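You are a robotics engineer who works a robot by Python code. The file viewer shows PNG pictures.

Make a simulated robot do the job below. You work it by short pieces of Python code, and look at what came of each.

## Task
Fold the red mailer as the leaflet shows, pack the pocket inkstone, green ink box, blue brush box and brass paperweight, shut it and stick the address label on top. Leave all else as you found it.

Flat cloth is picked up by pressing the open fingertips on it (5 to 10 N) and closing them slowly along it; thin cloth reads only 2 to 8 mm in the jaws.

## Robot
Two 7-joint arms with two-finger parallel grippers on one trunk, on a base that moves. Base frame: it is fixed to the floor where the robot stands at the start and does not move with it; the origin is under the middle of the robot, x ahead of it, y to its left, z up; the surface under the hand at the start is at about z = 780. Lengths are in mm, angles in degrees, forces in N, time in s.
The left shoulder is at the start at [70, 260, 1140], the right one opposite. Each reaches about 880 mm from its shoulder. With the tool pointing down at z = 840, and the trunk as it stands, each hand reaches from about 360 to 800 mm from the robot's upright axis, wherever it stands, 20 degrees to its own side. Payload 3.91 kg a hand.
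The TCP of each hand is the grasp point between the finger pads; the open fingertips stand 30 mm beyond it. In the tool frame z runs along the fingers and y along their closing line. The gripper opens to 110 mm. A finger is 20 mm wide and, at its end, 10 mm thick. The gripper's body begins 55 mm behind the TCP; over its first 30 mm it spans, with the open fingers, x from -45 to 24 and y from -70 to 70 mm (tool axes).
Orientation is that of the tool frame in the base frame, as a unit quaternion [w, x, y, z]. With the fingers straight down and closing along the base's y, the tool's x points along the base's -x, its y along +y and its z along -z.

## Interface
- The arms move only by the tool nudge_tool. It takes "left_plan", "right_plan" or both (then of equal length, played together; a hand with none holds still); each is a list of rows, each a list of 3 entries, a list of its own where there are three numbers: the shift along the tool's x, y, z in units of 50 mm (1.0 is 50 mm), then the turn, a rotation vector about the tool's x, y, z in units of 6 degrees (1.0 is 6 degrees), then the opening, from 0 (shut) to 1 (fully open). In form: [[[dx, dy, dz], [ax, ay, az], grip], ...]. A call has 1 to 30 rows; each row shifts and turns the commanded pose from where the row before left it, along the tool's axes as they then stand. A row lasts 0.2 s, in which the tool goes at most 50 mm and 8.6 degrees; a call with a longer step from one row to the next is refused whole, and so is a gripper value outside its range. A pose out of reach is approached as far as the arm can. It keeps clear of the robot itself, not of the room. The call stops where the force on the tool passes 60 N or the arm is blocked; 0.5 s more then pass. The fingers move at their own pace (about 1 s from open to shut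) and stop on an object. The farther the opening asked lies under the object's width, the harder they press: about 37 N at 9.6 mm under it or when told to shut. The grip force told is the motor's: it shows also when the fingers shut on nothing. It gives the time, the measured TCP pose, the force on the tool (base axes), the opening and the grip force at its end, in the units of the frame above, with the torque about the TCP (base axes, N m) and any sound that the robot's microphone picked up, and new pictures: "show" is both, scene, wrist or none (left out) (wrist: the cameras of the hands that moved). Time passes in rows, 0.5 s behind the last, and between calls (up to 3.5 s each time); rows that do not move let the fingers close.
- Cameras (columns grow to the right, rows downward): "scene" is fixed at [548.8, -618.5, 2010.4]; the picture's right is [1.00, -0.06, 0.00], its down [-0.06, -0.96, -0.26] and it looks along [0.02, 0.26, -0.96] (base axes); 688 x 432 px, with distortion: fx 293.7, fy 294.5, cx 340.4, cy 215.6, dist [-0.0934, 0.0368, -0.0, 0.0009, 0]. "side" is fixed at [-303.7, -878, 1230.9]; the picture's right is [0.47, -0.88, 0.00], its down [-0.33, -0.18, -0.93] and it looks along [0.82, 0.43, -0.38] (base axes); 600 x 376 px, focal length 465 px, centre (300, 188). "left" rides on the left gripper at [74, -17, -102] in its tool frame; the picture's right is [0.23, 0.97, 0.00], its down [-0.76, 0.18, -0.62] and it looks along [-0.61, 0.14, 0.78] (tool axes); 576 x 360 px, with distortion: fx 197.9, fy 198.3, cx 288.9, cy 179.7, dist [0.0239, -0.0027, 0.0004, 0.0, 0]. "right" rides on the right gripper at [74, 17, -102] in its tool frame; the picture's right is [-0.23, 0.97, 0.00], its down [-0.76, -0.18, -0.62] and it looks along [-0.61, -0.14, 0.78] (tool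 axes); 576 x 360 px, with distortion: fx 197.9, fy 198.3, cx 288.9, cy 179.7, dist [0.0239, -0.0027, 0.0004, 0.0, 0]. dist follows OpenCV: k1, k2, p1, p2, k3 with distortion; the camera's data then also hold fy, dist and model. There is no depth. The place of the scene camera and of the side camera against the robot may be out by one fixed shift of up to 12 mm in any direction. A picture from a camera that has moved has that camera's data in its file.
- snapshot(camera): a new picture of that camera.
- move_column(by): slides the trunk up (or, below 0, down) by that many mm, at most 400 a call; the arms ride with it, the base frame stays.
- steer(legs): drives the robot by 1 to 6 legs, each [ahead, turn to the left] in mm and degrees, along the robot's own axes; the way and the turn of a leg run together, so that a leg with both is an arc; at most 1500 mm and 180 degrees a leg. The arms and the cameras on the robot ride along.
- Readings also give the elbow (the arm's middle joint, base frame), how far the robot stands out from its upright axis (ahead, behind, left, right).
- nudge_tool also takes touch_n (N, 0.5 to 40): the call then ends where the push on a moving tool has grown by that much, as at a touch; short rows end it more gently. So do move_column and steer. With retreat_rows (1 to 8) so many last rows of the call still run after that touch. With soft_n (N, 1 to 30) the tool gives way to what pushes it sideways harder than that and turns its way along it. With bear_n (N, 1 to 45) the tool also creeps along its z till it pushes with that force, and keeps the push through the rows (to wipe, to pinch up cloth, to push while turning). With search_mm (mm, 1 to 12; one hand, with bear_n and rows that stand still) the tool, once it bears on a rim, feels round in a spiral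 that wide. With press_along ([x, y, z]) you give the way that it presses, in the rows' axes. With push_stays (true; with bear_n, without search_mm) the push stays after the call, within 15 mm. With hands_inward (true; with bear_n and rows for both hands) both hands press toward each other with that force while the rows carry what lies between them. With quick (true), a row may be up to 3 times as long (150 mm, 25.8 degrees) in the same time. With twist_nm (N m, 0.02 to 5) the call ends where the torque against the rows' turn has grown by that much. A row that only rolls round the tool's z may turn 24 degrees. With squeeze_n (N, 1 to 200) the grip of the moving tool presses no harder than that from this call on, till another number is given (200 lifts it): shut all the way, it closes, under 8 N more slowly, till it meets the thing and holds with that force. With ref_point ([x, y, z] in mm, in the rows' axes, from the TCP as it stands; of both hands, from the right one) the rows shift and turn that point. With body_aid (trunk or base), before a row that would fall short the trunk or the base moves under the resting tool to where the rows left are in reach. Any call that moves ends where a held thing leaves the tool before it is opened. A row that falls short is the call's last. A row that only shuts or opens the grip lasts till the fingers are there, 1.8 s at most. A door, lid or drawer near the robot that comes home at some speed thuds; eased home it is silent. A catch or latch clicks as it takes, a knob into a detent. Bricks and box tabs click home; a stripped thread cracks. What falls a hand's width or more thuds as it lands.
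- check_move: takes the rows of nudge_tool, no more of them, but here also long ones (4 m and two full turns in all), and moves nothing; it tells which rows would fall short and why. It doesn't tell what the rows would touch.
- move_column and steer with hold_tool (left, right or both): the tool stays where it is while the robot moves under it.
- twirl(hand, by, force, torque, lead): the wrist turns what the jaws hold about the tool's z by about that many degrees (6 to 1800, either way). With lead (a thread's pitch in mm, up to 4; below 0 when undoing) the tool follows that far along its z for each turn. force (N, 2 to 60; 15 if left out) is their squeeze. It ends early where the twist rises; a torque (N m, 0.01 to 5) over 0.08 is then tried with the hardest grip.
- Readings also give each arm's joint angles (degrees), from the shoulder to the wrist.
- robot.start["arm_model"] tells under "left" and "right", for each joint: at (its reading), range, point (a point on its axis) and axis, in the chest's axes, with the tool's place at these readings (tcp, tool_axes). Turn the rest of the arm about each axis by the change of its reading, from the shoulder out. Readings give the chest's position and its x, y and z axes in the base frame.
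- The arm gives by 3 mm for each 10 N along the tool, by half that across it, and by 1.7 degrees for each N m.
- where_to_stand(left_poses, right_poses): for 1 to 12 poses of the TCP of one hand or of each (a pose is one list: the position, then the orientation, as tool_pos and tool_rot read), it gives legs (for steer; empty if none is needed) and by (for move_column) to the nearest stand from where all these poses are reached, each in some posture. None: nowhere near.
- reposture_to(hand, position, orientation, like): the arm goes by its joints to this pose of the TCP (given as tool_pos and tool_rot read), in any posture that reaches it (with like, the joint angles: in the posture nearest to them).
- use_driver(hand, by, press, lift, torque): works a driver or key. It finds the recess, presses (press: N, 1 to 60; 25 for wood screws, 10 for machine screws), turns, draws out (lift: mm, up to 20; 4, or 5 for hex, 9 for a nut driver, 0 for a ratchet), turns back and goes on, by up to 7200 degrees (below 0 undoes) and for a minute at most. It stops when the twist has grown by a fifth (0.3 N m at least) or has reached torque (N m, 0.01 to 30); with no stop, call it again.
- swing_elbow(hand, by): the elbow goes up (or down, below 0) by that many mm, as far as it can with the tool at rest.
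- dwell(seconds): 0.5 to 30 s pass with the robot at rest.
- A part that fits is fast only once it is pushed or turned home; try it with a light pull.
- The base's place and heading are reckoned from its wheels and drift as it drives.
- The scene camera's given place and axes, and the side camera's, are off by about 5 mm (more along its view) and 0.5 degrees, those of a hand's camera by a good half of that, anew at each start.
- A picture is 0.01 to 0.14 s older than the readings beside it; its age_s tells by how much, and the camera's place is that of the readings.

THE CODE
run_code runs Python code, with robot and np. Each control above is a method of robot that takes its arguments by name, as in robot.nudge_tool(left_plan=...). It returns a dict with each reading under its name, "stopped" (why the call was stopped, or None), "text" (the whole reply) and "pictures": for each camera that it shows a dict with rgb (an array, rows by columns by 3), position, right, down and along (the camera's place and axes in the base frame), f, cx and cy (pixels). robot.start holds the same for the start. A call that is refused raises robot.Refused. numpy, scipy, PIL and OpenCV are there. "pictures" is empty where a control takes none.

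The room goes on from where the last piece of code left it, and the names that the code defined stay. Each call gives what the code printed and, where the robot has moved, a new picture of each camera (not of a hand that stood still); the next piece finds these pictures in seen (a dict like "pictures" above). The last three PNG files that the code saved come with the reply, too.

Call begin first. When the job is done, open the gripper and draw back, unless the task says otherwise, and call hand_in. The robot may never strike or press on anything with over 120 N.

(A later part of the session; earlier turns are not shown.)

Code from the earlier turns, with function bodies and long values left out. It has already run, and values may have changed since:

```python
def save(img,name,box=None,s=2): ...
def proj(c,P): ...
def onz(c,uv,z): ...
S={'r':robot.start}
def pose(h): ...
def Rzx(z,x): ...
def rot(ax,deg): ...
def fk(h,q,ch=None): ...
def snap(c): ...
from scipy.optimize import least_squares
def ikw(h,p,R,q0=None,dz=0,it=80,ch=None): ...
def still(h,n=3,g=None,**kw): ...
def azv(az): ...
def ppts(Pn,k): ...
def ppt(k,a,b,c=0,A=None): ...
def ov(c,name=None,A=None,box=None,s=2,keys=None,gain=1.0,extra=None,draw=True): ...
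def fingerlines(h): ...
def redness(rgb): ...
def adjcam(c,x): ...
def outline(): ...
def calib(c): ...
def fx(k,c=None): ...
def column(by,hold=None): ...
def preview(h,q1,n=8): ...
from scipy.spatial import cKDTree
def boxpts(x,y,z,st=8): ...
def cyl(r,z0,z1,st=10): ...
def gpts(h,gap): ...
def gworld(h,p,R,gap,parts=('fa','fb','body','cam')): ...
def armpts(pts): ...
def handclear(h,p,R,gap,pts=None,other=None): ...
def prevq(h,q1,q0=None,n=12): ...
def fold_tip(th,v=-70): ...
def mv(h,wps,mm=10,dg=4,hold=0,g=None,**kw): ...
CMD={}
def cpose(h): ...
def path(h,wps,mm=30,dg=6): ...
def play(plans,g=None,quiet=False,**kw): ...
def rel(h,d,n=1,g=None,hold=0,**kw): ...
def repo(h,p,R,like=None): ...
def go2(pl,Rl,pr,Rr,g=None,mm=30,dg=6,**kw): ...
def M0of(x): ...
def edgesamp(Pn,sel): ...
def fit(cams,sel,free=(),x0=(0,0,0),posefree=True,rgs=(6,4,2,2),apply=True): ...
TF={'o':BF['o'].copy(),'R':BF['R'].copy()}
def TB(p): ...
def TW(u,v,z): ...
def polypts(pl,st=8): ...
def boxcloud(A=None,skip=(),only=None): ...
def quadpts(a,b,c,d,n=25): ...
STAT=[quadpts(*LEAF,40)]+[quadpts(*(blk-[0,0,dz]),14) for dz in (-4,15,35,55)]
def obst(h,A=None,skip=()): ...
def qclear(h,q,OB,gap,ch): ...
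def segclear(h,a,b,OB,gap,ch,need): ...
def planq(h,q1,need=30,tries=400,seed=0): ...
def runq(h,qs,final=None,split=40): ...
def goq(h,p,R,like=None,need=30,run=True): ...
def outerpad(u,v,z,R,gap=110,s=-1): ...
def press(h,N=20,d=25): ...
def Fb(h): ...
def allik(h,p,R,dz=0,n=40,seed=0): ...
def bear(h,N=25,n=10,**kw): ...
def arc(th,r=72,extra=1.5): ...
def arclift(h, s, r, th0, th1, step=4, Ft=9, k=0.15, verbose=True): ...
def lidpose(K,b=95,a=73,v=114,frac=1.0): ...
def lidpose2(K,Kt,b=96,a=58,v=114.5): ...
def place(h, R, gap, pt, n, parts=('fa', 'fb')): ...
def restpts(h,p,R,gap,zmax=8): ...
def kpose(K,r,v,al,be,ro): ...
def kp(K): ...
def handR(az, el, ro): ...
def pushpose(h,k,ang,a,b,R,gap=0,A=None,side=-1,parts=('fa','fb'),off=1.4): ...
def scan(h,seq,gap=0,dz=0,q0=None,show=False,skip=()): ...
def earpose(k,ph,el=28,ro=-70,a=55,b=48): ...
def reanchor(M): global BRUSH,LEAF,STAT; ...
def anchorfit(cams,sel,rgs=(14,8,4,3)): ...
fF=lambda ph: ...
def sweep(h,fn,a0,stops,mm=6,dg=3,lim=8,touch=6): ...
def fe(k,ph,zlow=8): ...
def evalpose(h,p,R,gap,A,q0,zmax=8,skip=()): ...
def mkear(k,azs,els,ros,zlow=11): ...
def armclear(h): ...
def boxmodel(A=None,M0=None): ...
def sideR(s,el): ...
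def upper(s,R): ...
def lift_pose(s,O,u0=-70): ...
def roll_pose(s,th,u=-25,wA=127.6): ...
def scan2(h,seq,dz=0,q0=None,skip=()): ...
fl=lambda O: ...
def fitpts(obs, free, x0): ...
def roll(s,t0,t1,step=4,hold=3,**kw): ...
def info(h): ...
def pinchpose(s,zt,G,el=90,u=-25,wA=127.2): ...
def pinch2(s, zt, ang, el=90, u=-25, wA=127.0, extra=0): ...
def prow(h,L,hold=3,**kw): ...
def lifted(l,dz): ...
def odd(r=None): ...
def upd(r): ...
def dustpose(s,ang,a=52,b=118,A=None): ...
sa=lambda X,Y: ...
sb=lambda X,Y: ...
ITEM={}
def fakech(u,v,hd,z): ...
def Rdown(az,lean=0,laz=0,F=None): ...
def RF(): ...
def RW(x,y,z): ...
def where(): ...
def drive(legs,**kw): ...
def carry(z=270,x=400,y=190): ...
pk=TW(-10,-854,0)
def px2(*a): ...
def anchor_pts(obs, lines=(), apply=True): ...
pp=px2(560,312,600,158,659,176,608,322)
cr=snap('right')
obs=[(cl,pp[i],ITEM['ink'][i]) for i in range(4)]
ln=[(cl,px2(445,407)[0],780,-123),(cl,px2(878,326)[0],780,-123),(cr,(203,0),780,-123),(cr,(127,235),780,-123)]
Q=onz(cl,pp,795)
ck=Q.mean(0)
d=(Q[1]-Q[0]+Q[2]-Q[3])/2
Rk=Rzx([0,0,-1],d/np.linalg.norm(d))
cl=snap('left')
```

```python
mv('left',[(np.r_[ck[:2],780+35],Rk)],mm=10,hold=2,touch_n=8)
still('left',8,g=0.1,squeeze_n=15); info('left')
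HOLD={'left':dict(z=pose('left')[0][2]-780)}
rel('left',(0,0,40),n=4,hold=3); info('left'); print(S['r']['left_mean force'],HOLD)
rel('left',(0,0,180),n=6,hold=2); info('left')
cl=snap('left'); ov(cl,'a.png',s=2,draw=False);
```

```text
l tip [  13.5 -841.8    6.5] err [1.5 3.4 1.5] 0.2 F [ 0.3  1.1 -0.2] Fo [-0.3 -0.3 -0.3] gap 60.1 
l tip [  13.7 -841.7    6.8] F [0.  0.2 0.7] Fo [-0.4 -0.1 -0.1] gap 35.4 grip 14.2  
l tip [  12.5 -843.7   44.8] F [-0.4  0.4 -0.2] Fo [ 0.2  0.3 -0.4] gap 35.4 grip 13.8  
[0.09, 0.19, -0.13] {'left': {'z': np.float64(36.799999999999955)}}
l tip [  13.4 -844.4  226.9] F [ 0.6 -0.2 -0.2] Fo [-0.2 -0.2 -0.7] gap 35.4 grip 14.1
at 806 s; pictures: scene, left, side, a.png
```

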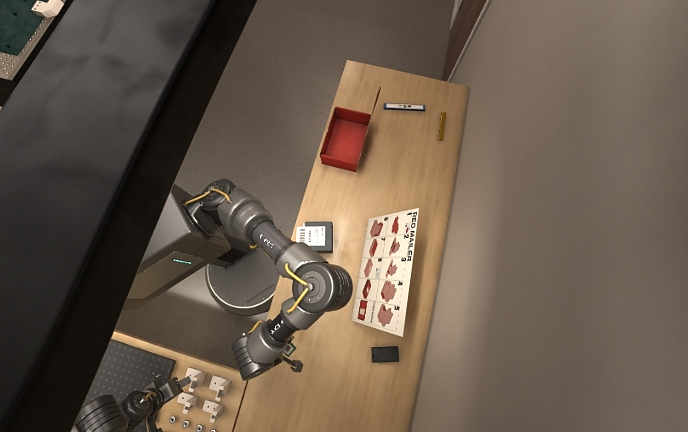

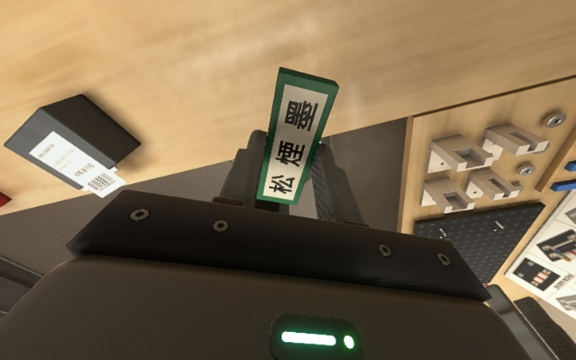

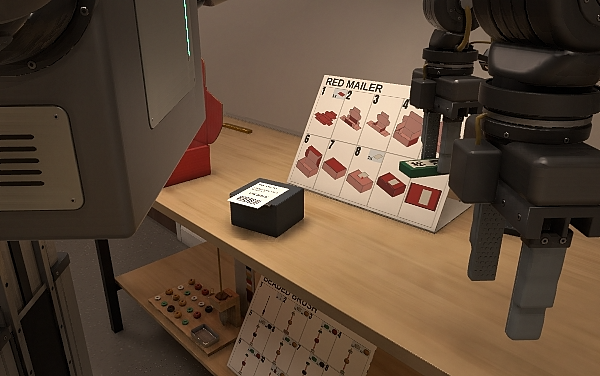

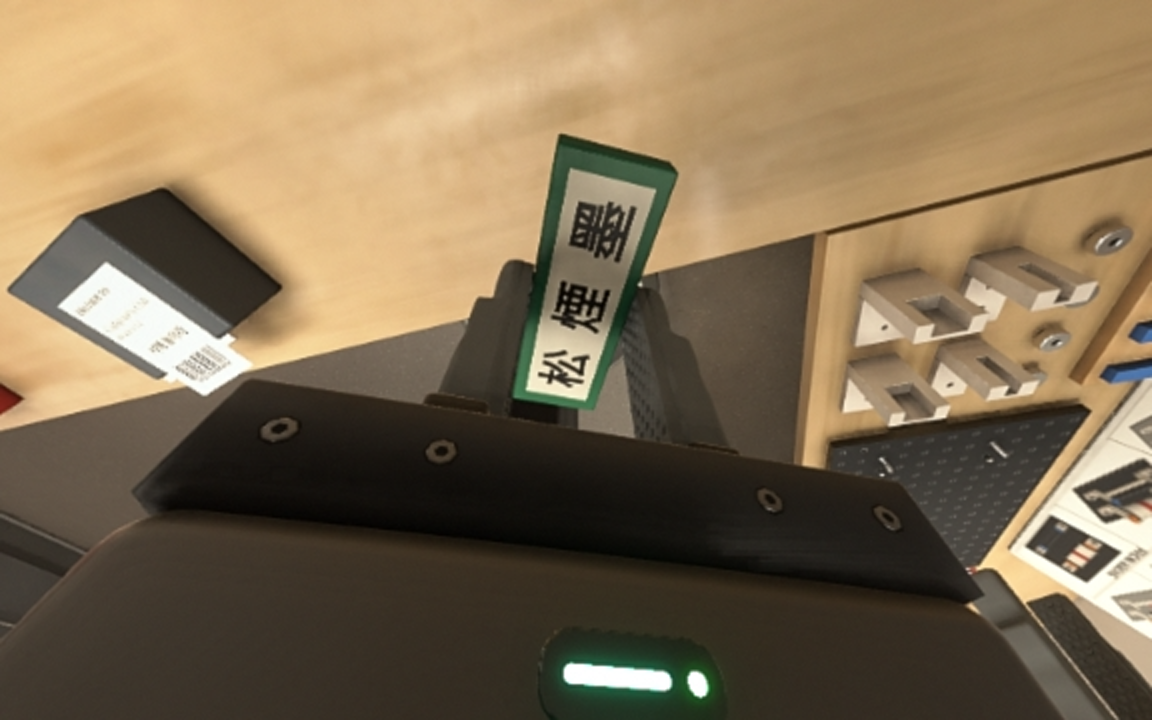

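```python
mv('left',[(RW(400,190,270),Rdown(0,F=RF()))],mm=25,hold=1)
u,v,hd=where()
drive([(0,50-hd)])
column(-40); CMD.clear()
Rs=Rdown(16,10,16); ps=TW(360,-842,0)
for z in (230,150,36):
    q,e,m,pts=ikw('right',ps+[0,0,z],Rs); c,rr=armpts(pts); tree=cKDTree(np.vstack(STAT)); print(z,np.round(q),round(e,1),round(m),'cl',round((tree.query(c)[0]-rr).min()),round(tree.query(gworld('right',ps+[0,0,z],Rs,80))[0].min()))
mv('right',[(TW(100,-860,250),Rdown(30,5,16))],mm=25,hold=2)
armclear('right')
cr=snap('right'); ov(cr,'b.png',s=2,draw=False,extra=[[TW(*q) for q in ITEM['stone']],[TW(326,-322,262),TW(357,-742,265),TW(209,-753,4),TW(176,-336,8)]]);
```

```text
l tip [ 7.000e-01 -7.722e+02  2.413e+02] err [0.8 2.5 1.3] 0.3 F [-0.1  0.1 -0.4] Fo [-0.6  0.2  1.2] gap 35.4 
robot T [-445. -660.] heading -41.5 out [504.0, 284.0, 495.0, 486.0]
drive None []
robot T [-449. -662.] heading 52.2 out [505.0, 284.0, 495.0, 486.0]
column None [-50.4, -424.6, 1214.6] [-724.0, 216.0]
230 [ 117.   89. -103.   72.  -84.   -7.  -71.] 76.6 0 cl 142 43
150 [ 85.  90. -90.  75. -76.  -2. -69.] 0.0 8 cl 85 37
36 [ 66.  85. -96.  71. -52.   3. -65.] 0.0 32 cl 59 51
SHORT ['right hand out of reach, approached as far as the arm can: row 4 (row 4: joint 3, 4 at its end (1 is at the shoulder); short by 12.0 mm and 1.0 degrees)']
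r tip [  -9.7 -531.5  206.9] err [-130.9  318.7  -13.1] 18.0 F [ 0.2  1.1 -0.1] Fo [-0.4  0.7  0.3] gap 60.6 ['right hand out of reach, approached as far as the arm can: row 4 (row 4: joint 3, 4 at its end (1 is at the shoulder); short by 12.0 mm and 1.0 degrees)']
static clearance arm 306 hand 134 elbow [  91. -654.  675.] [ 138.   27. -146.  144.  -42.    6.   12.]
at 815 s; pictures: scene, right, left, side, b.png
```

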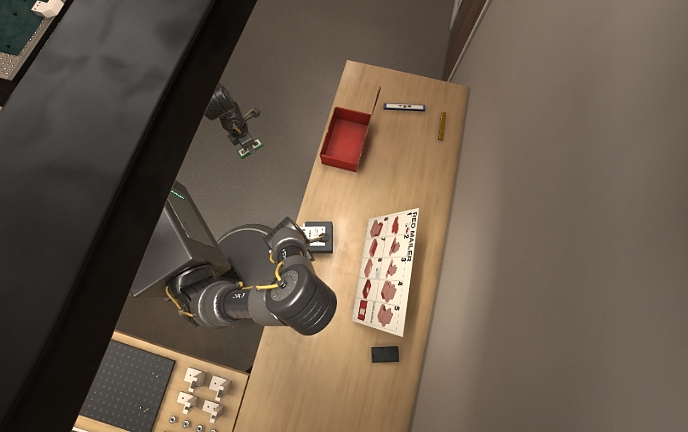

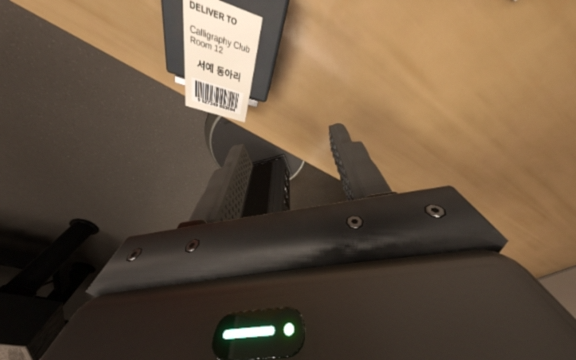

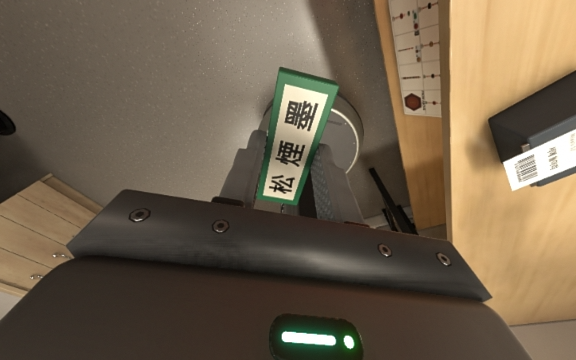

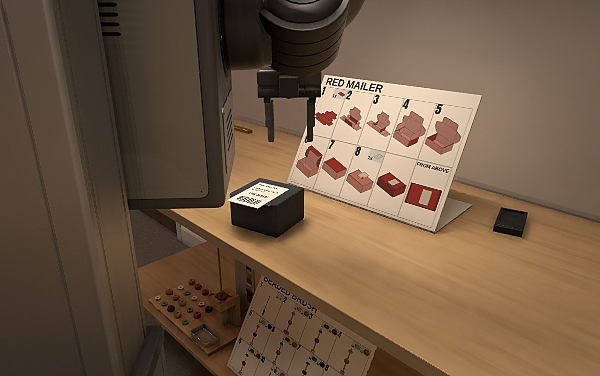

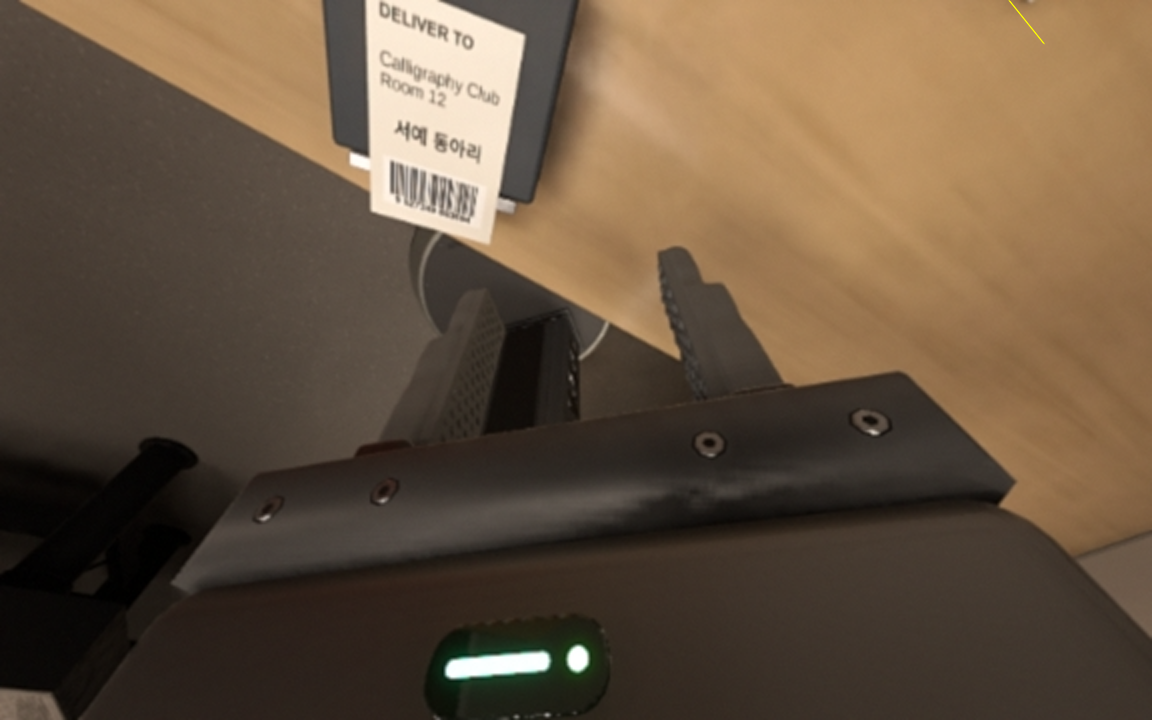

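```python
LABPIC=[cr]
p1=TW(290,-885,140)
q,e,m,pts=ikw('right',p1,Rs,np.array([66,85,-96,71,-52,3,-65.])); print(q,e,m)
goq('right',p1,Rs,like=q,need=50)
armclear('right')
still('right',4,g=0.75)
cr=snap('right'); ov(cr,'b.png',s=2,draw=False,extra=[[TW(*q) for q in ITEM['stone']],[TW(326,-322,262),TW(357,-742,265),TW(209,-753,4),TW(176,-336,8)]]);
```

```text
[ 17.99422539 109.15125568 -55.19268331  98.40270149 -43.84810303
   7.00611588 -51.65806744] 7.727392101821259e-07 37.84874432474132
goal q [ 12. 111. -53.  99. -39.   8. -50.] err 0.0 margin 36
via [ 52. 124. -79. 115. -20.  21. -47.] clear 134 62 81
right repo None [ -41.1 -484.   202.7] [107.5, 60.3, -119.9, 134.2, -36.8, 11.1, -7.3]
right repo None [ 103.6 -565.5  176.3] [89.9, 92.0, -111.9, 124.1, -26.8, 15.6, -28.6]
right repo None [ 252.8 -806.5  251.7] [51.1, 124.3, -79.7, 115.0, -19.2, 20.5, -47.5]
right repo None [ 291.5 -836.7  203.2] [32.8, 117.7, -66.5, 106.8, -30.7, 14.8, -49.1]
right repo None [ 311.3 -871.8  139.5] [12.6, 110.5, -53.6, 98.5, -39.9, 8.4, -50.3]
static clearance arm 144 hand 81 elbow [ 104. -983.  545.] [ 13. 110. -54.  98. -40.   8. -50.]
at 825 s; pictures: scene, right, side, b.png
```

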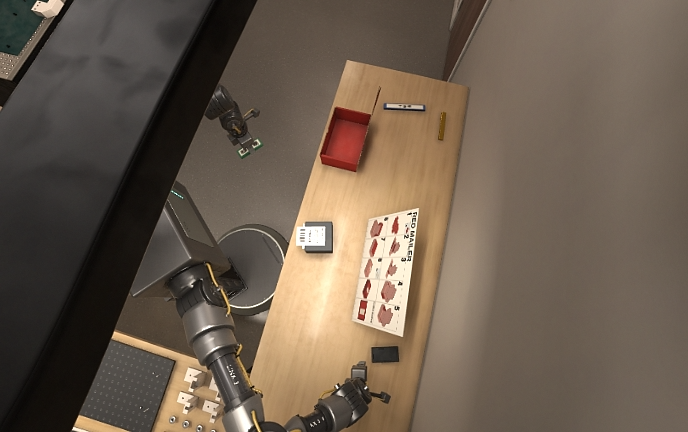

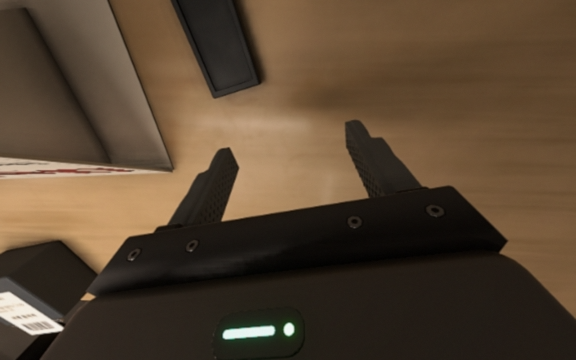

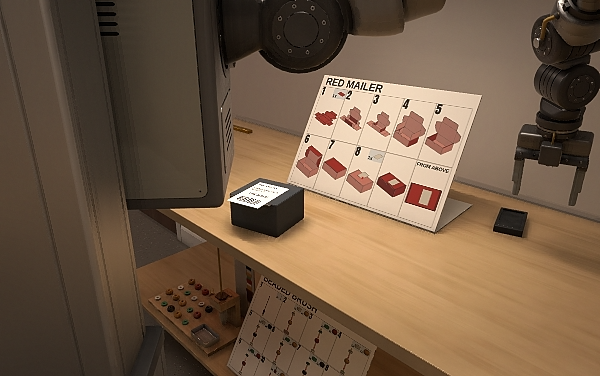

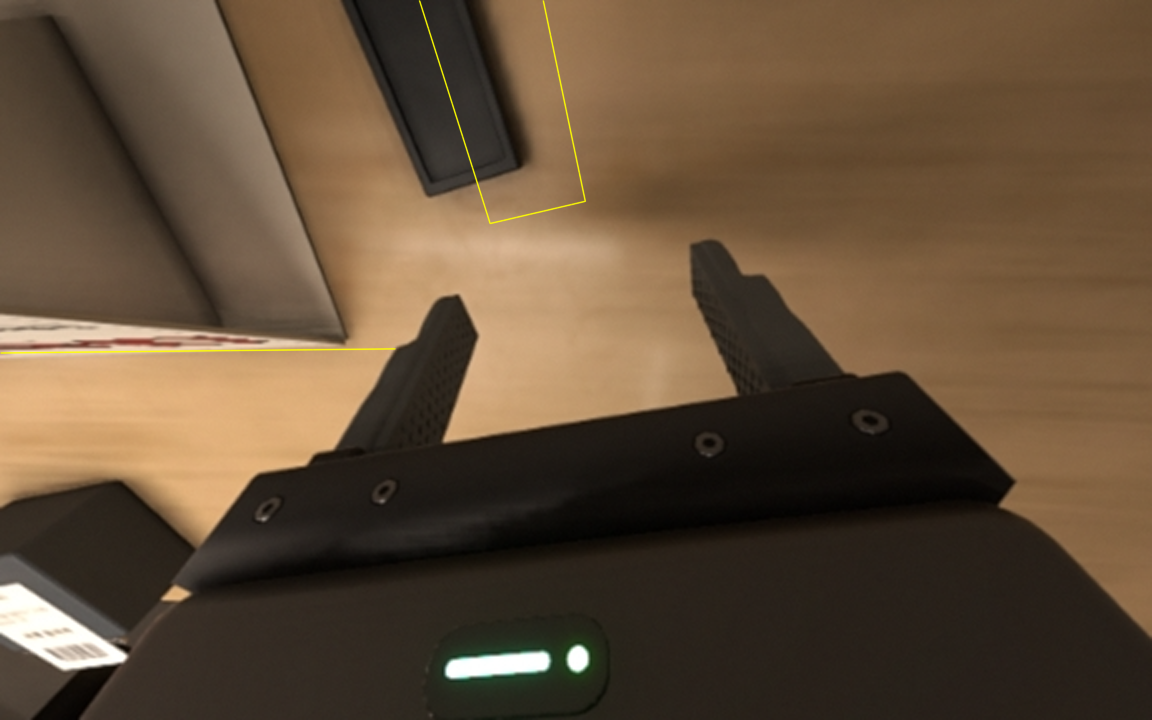

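```python
obs=[(cr,px2(428,196)[0],ITEM['stone'][0]),(cr,px2(521,166)[0],ITEM['stone'][3]),(cr,px2(347,343)[0],(209,-747,1)),(LABPIC[0],px2(333,145)[0],(-69,-431,68)),(LABPIC[0],px2(533,203)[0],(-35,-550,68))]
ln=[(LABPIC[0],px2(22,0)[0],780,-123),(LABPIC[0],px2(680,360)[0],780,-123)]
anchor_pts(obs,ln); where()
Rs=Rdown(16,8,16)
mv('right',[(TW(365,-850,115),Rs)],mm=15,hold=3); armclear('right')
cr=snap('right'); ov(cr,'b.png',s=2,draw=False,gain=1.4,extra=[[TW(*q) for q in ITEM['stone']],[TW(326,-322,262),TW(357,-742,265),TW(209,-753,4),TW(176,-336,8)]]);
```

```text
anchor [10.6 26.5  2.4] [-0.4  5.  -0.4  6.2 -1.7 -2.2  8.7 -0.6  8.5 -0.1  0.3 -0.4]
robot T [-449. -666.] heading 49.7 out [505.0, 284.0, 495.0, 793.0]
r tip [ 388.5 -835.4   85.8] err [-0.9 -0.7  0.5] 0.3 F [ 0.5 -0.2  0.1] Fo [ 0.3 -0.1 -0.4] gap 82.6 
static clearance arm 76 hand 51 elbow [ 150. -934.  484.] [-43. 105.   9.  75. -51.  15. -57.]
at 828 s; pictures: scene, right, side, b.png
```

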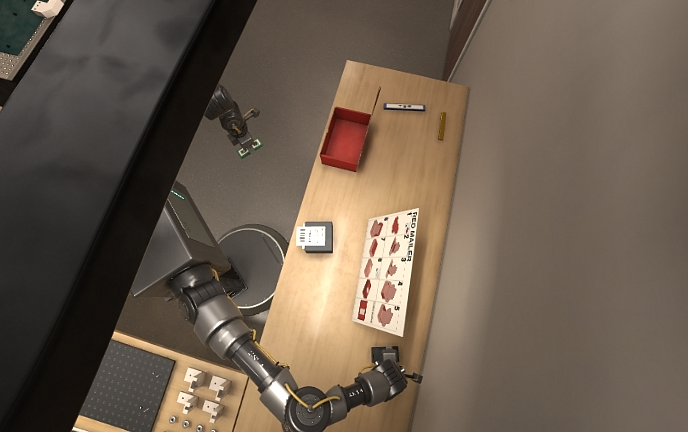

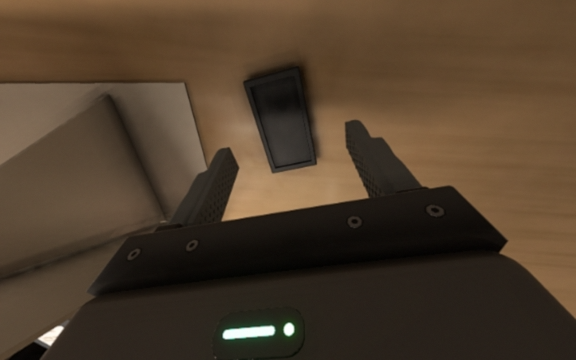

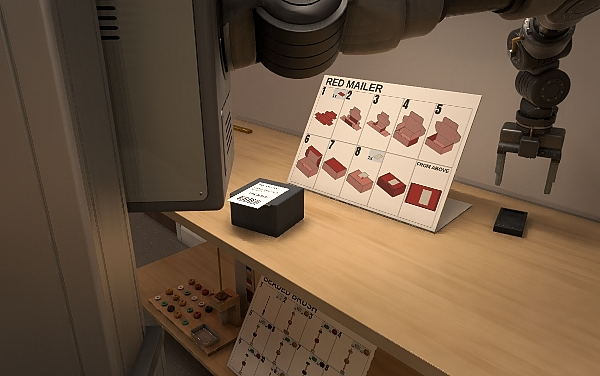

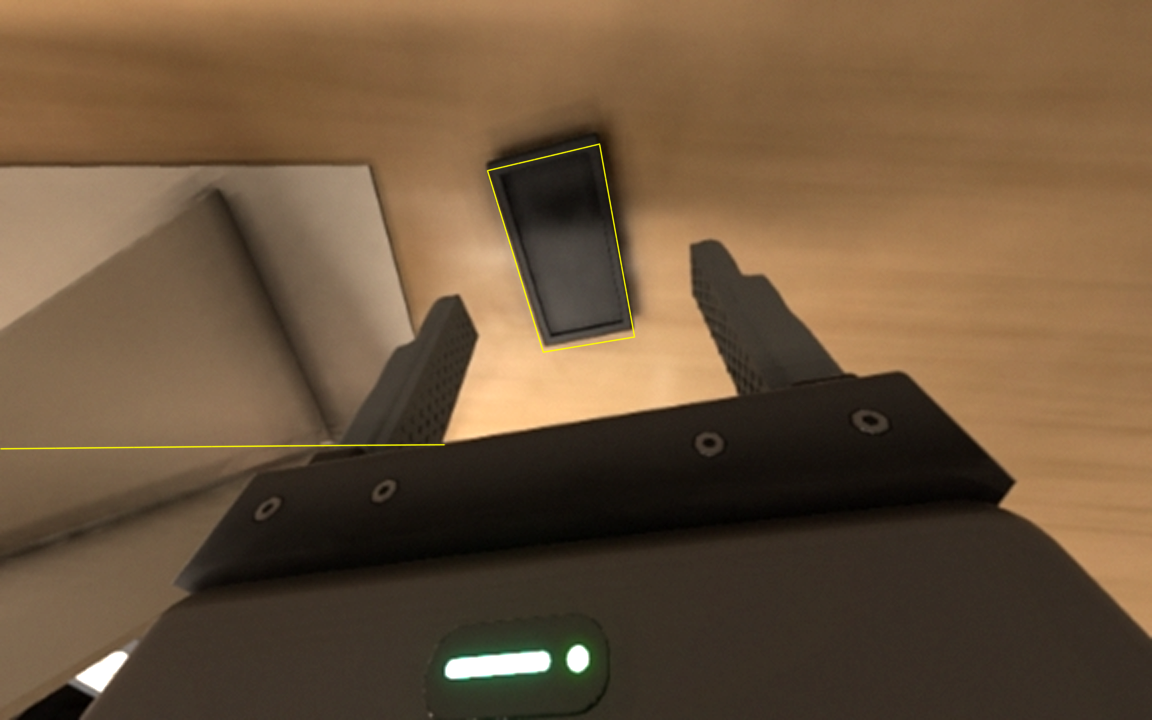

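```python
Q=onz(cr,px2(543,346,487,170,600,143,633,328),796); cs_=Q.mean(0); d=(Q[1]-Q[0]+Q[2]-Q[3])/2; az=np.degrees(np.arctan2(*(TF['R'].T@d)[[1,0]])); print(np.round(TB(cs_),1),np.linalg.norm(d),np.linalg.norm(Q[3]-Q[0]),az)
Rs=Rdown(az,8,az); tip=np.r_[cs_[:2],780+5.5]
mv('right',[(tip+[0,0,40]-Rs[:,2]*30,Rs)],mm=15,hold=2,g=0.72)
mv('right',[(tip-Rs[:,2]*30,Rs)],mm=8,hold=2,touch_n=8); armclear('right')
still('right',8,g=0.2,squeeze_n=25); info('right')
p,R=pose('right'); HOLD['right']=dict(z=p[2]-780,R=R.copy(),az=az,off=R.T@(np.r_[cs_[:2],780]-p),Ro=R.T@TF['R']@rot([0,0,1],az)); print(HOLD['right'])
rel('right',(0,0,25),n=3,hold=4); info('right'); print(S['r']['right_mean force'])
cr=snap('right'); ov(cr,'b.png',s=2,draw=False,gain=1.4);
```

```text
[ 362.2 -841.9   16. ] 98.6769073994941 55.54980808567833 16.212828567949156
r tip [ 380.9 -831.2   46. ] err [-1.6 -3.3  0.5] 0.3 F [ 0.5  0.7 -0.3] Fo [-0.7  0.2 -0.5] gap 80.0 
r tip [ 380.2 -828.7    4.8] err [-2.3 -0.8 -0.7] 0.3 F [0.3 0.6 0.2] Fo [ 0.5 -0.5 -1.2] gap 80.0 
static clearance arm 61 hand 52 elbow [ 166. -903.  454.] [-64. 109.  10.  74. -32.  16. -47.]
r tip [ 381.8 -830.2    4.6] F [-0.1  0.5 -0.4] Fo [ 0.4  0.4 -0.9] gap 55.5 grip 21.5  
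{'z': np.float64(34.299999999999955), 'R': array([[ 0.9907081 , -0.00970163,  0.13565887],
       [-0.01024527, -0.99994204,  0.00330983],
       [ 0.1356189 , -0.00466893, -0.99075008]]), 'az': np.float64(16.212828567949156), 'off': array([ 0.78731111, -1.77307062, 34.73636127]), 'Ro': array([[ 0.99075337,  0.00390808,  0.1356189 ],
       [ 0.00458358, -0.9999786 , -0.00466893],
       [ 0.13559775,  0.00524738, -0.99075008]])}
r tip [ 380.3 -829.8   31.7] F [ 0.2 -1.7 -1.3] Fo [-0.2  0.2 -0.6] gap 55.5 grip 21.4  
[0.25, 0.09, -2.06]
at 836 s; pictures: scene, right, side, b.png
```

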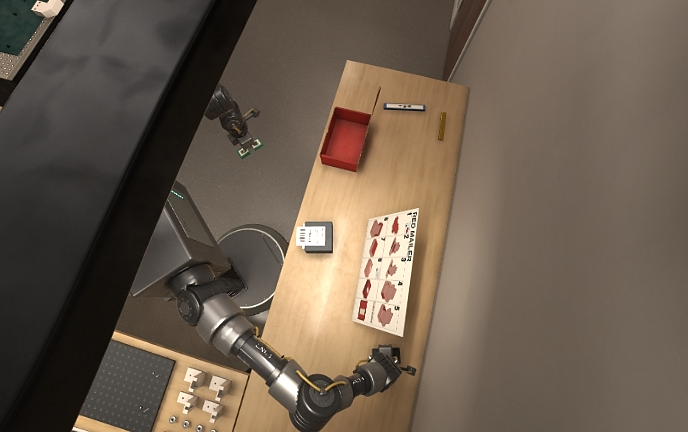

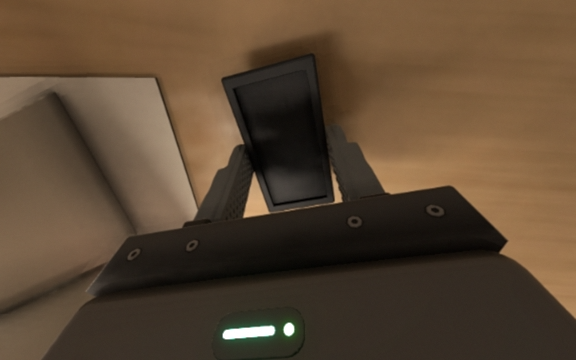

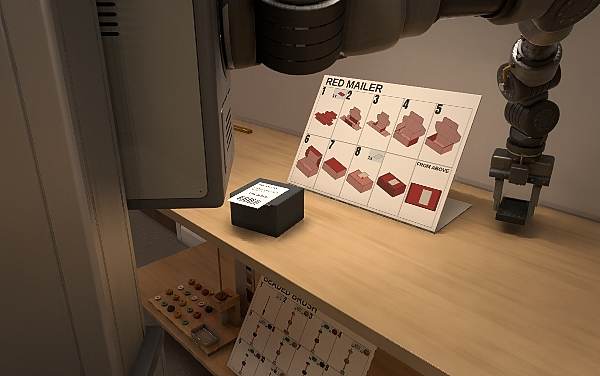

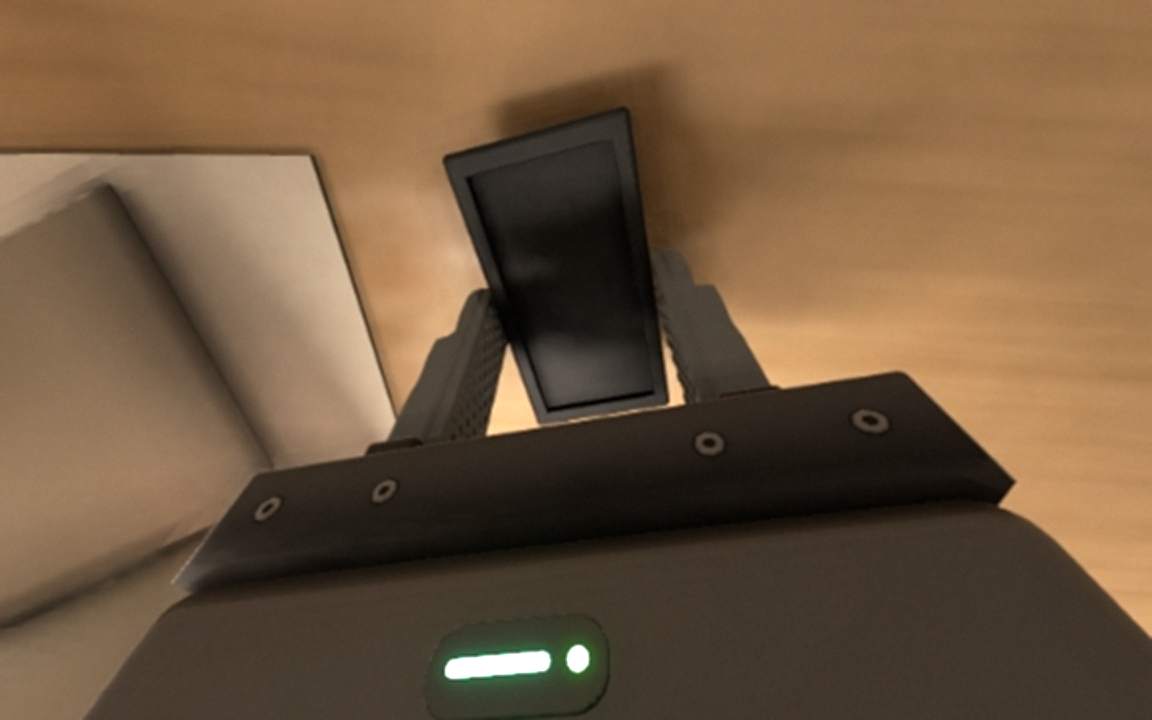

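```python
mv('right',[(TW(320,-880,110),None),(TW(230,-900,170),None)],mm=15,hold=1); armclear('right')
column(40); CMD.clear()
pc,Rc=RW(420,-190,270),Rdown(0,F=RF())
q,e,m,pts=ikw('right',pc,Rc,np.array([112,28,-111,130,-69,10,13.])); print(np.round(q),e,m)
qs=goq('right',pc,Rc,like=q,need=80,run=False)
q0=np.array(S['r']['right_joint angles'])
for q1 in qs:
    for t_ in np.linspace(0,1,6)[1:]:
        p,R,_,_=fk('right',q0+(q1-q0)*t_); print(np.round(TB(p)),'tilt',round(np.degrees(np.arccos(-R[2,2]))))
    q0=q1
```

```text
r tip [ 255.9 -889.2  141.5] err [ 0.8 -2.5  1.2] 0.5 F [-0.1 -0.4 -3.1] Fo [-0.3  0.2  0.2] gap 55.5 
static clearance arm 198 hand 123 elbow [   71. -1002.   595.] [ 11. 119. -54. 111. -36.   8. -46.]
column None [-49.7, -425.6, 1251.2] [-763.0, 177.0]
[ 122.   26. -121.  129.  -60.   12.    8.] 4.79754440920068e-06 15.201999183266963
goal q [ 122.   26. -121.  129.  -60.   12.    8.] err 0.0 margin 15
via [ 48. 109. -67. 116. -42.  20. -23.] clear 136 82 225
[ 219. -881.  210.] tilt 10
[ 210. -856.  210.] tilt 14
[ 201. -829.  214.] tilt 20
[ 192. -800.  220.] tilt 25
[ 183. -771.  230.] tilt 31
[ 123. -654.  196.] tilt 39
[  54. -556.  201.] tilt 41
[  -8. -496.  221.] tilt 35
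[ -41. -472.  242.] tilt 21
code128:9: RuntimeWarning: invalid value encountered in arccos
  p,R,_,_=fk('right',q0+(q1-q0)*t_); print(np.round(TB(p)),'tilt',round(np.degrees(np.arccos(-R[2,2]))))
Traceback (most recent call last):
  File "code128", line 9, in <module>
    p,R,_,_=fk('right',q0+(q1-q0)*t_); print(np.round(TB(p)),'tilt',round(np.degrees(np.arccos(-R[2,2]))))
                                                                    ~~~~~^^^^^^^^^^^^^^^^^^^^^^^^^^^^^^^^
ValueError: cannot convert float NaN to integer
at 840 s; pictures: scene, right, left, side
```

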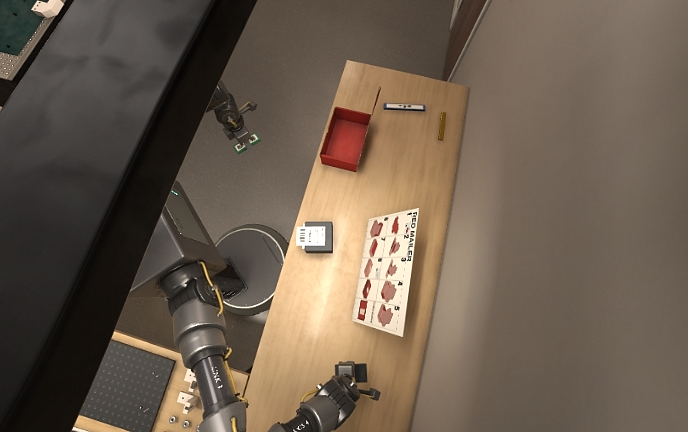

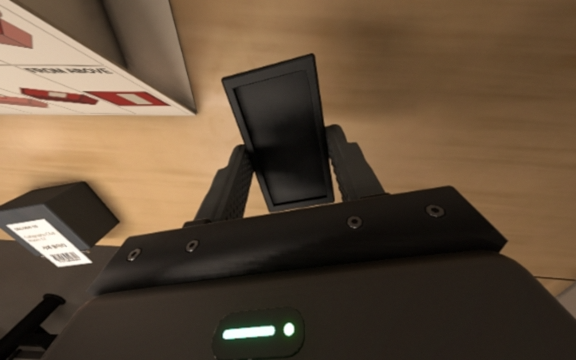

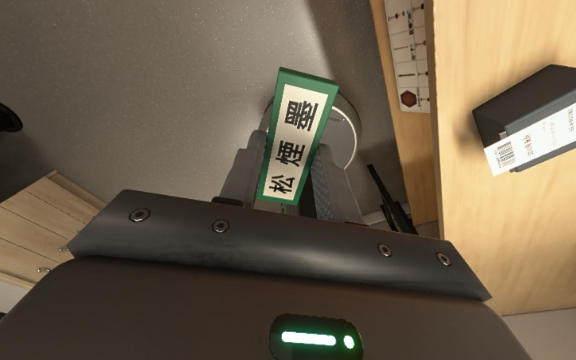

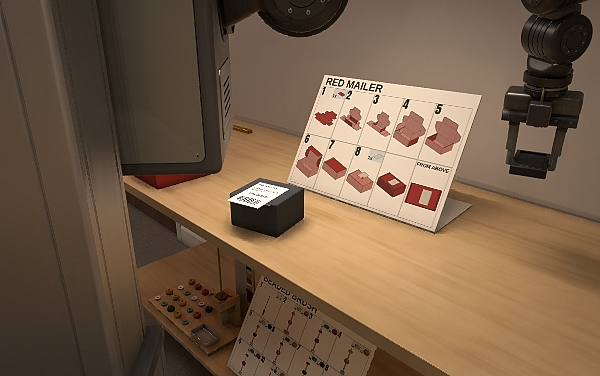

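```python
runq('right',qs,(pc,Rc),split=30); info('right'); CMD.clear()
u,v,hd=where()
drive([(0,94-hd)])
cl=snap('left'); cr=snap('right')
ov(cr,'b.png',s=2,draw=True,gain=1.2,extra=[[TW(-123,-900,0),TW(-123,-700,0),TW(-123,-300,0),TW(-123,0,0)]]);
```

```text
right repo None [ 225.4 -829.6  213. ] [29.6, 113.9, -60.8, 113.8, -39.5, 13.8, -34.3]
right repo None [ 202.4 -757.2  233.3] [46.2, 108.9, -66.2, 116.2, -41.4, 19.9, -22.9]
right repo None [  93.4 -576.5  201.1] [65.7, 81.4, -77.8, 120.3, -49.2, 17.2, -13.0]
right repo None [  -8.7 -476.3  233.5] [98.2, 53.7, -103.0, 125.1, -54.6, 15.6, -1.1]
right repo None [ -15.9 -459.8  269.7] [121.1, 26.5, -119.7, 128.7, -61.7, 12.6, 8.3]
r tip [ -15.8 -459.8  239.7] F [ 0.8 -0.4 -0.9] Fo [ 0.   0.2 -0.5] gap 55.5 grip 21.9  
robot T [-449. -666.] heading 49.7 out [521.0, 284.0, 495.0, 480.0]
drive None []
robot T [-453. -663.] heading 94.0 out [521.0, 284.0, 495.0, 482.0]
at 851 s; pictures: scene, right, left, side, b.png
```

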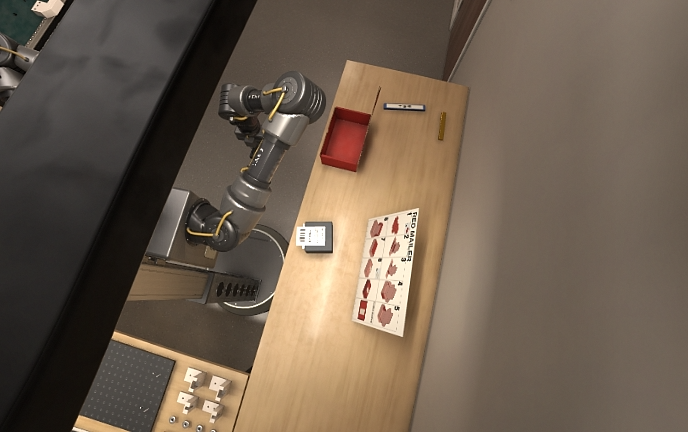

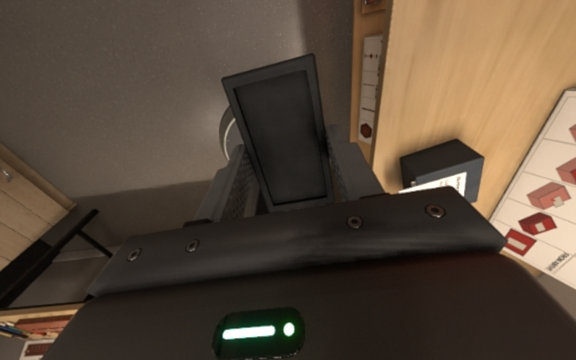

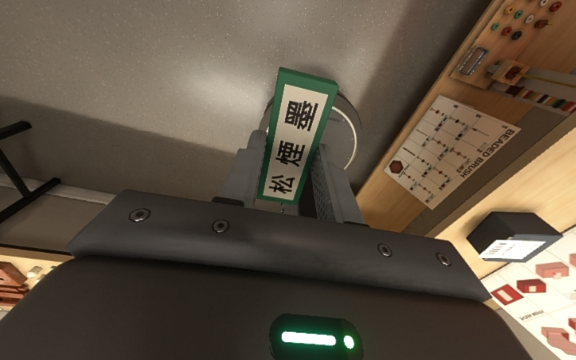

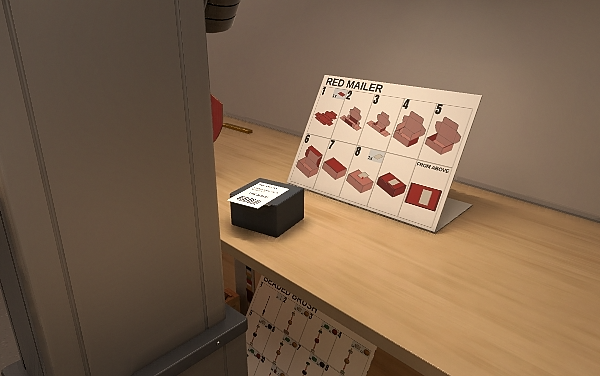

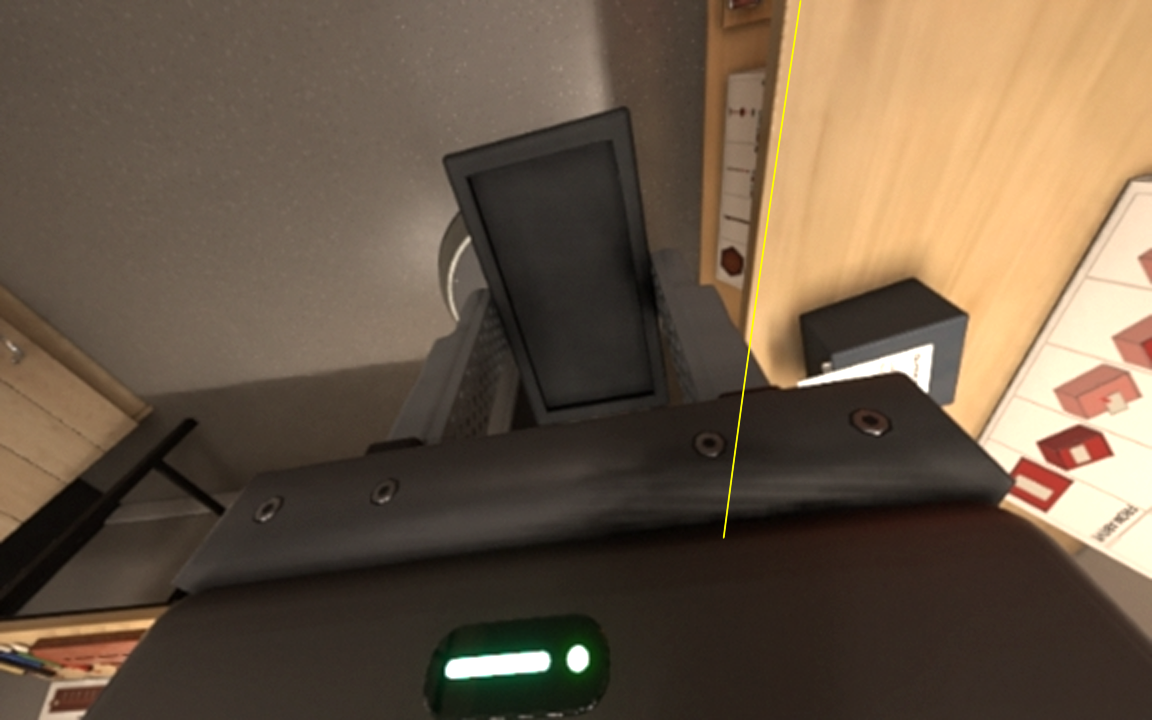

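```python
column(100)
drive([(665,0)])
u,v,hd=where()
drive([(0,-hd)])
cl=snap('left'); cr=snap('right')
ov(cr,'b.png',s=2,gain=1.2); ov(cl,'a.png',s=2,gain=1.2); info('left'); info('right')
```

```text
column None [-49.7, -423.9, 1349.0] [-859.0, 81.0]
drive None []
robot T [-496.    5.] heading 94.2 out [520.0, 284.0, 496.0, 481.0]
robot T [-496.    5.] heading 94.2 out [520.0, 284.0, 496.0, 481.0]
drive None []
robot T [-495.    5.] heading -1.9 out [521.0, 284.0, 496.0, 482.0]
l tip [-82.  194.2 341.5] F [-0.8  0.1 -0.8] Fo [-0.2  1.  -2. ] gap 35.4 grip 13.8  
r tip [ -73.9 -197.   339.3] F [-0.2  1.  -2. ] Fo [-0.8  0.1 -0.8] gap 55.5 grip 21.6
at 861 s; pictures: scene, right, left, side, b.png, a.png
```

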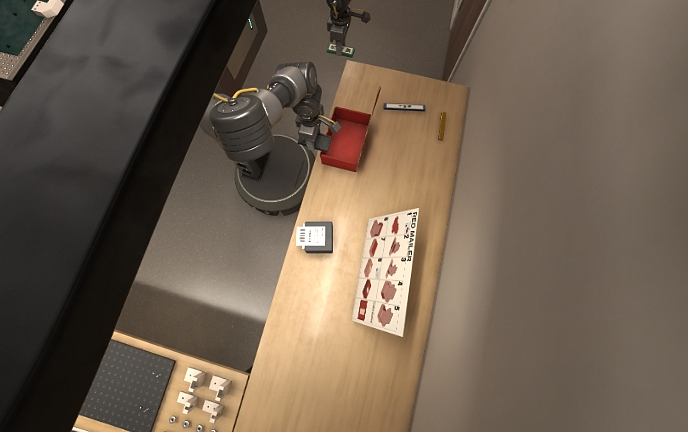

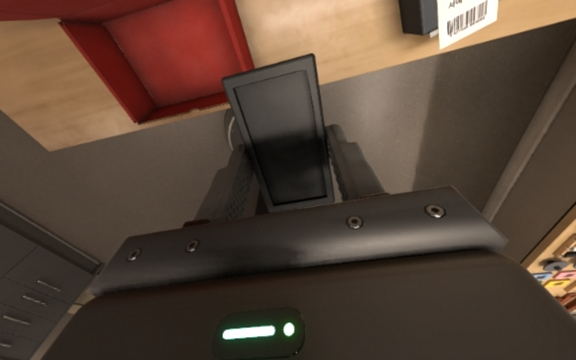

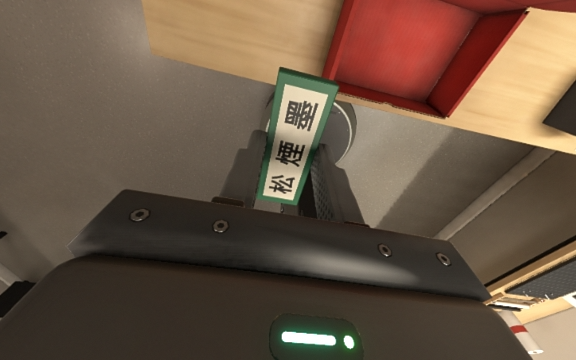

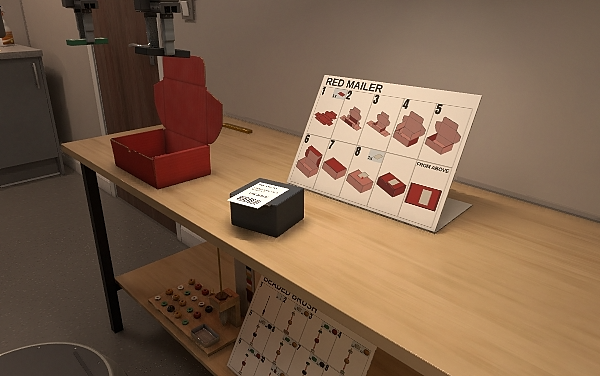

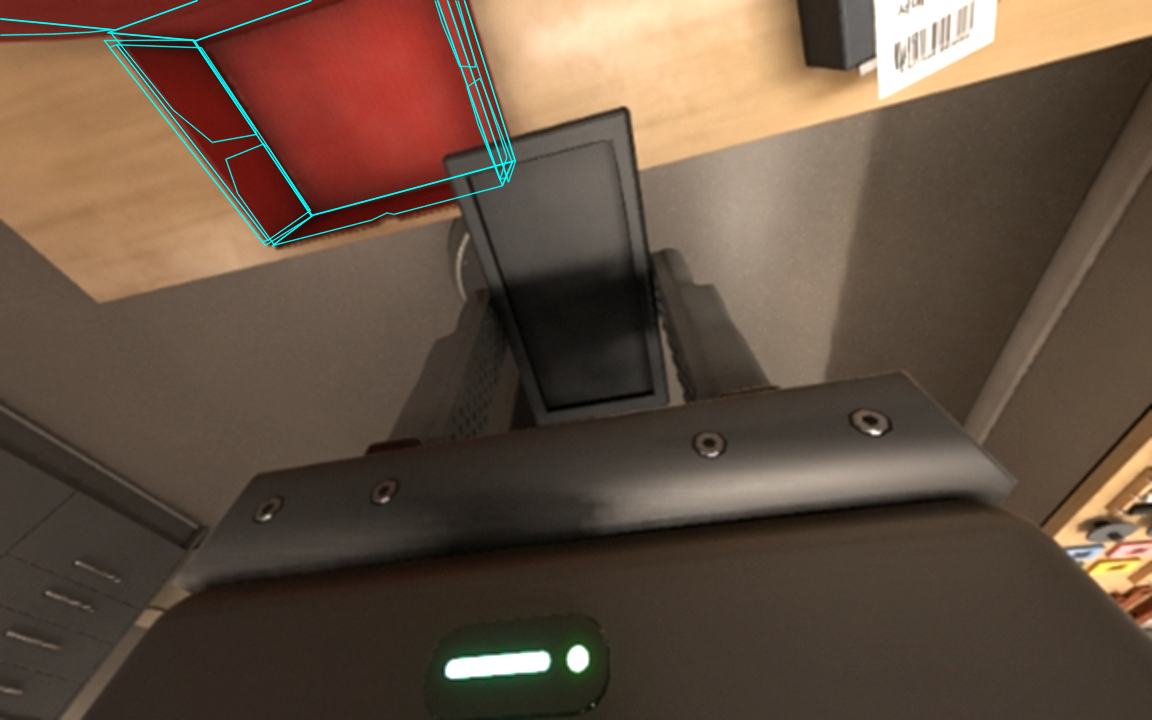

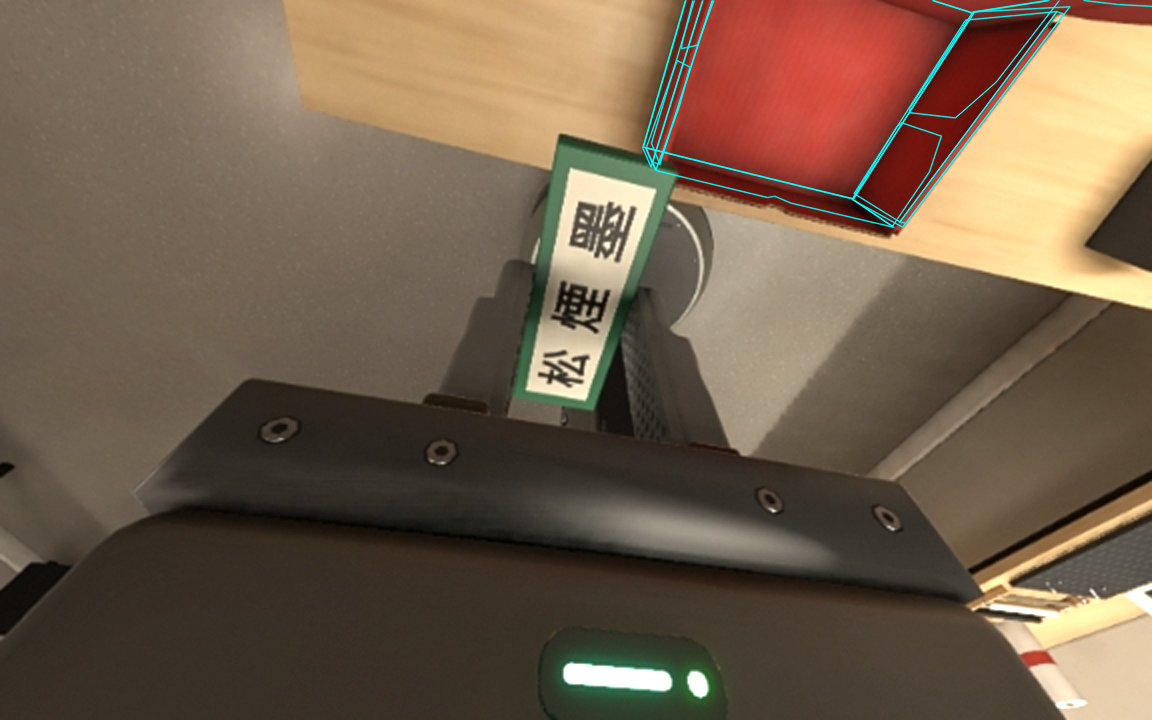

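```python
SELT={'F':[1,4],'OL':[1],'OR':[1]}
x=anchorfit([cl,cr],SELT,rgs=(10,6,3,2))
column(-100); CMD.clear()
cl=snap('left'); cr=snap('right')
x=anchorfit([cl,cr],SELT,rgs=(5,3,2)); where()
ov(cr,'b.png',s=2,gain=1.2); ov(cl,'a.png',s=2,gain=1.2);
```

```text
fit [-4.5 -4.5 -1.8] {} n [18, 27] of 44 med 0.45
column None [101.3, 225.1, 1249.1] [-759.0, 181.0]
fit [ 0.1  1.9 -0.2] {} n [20, 28] of 44 med 0.54
robot T [-491.   -9.] heading 0.1 out [521.0, 284.0, 496.0, 482.0]
at 863 s; pictures: scene, right, left, side, b.png, a.png
```

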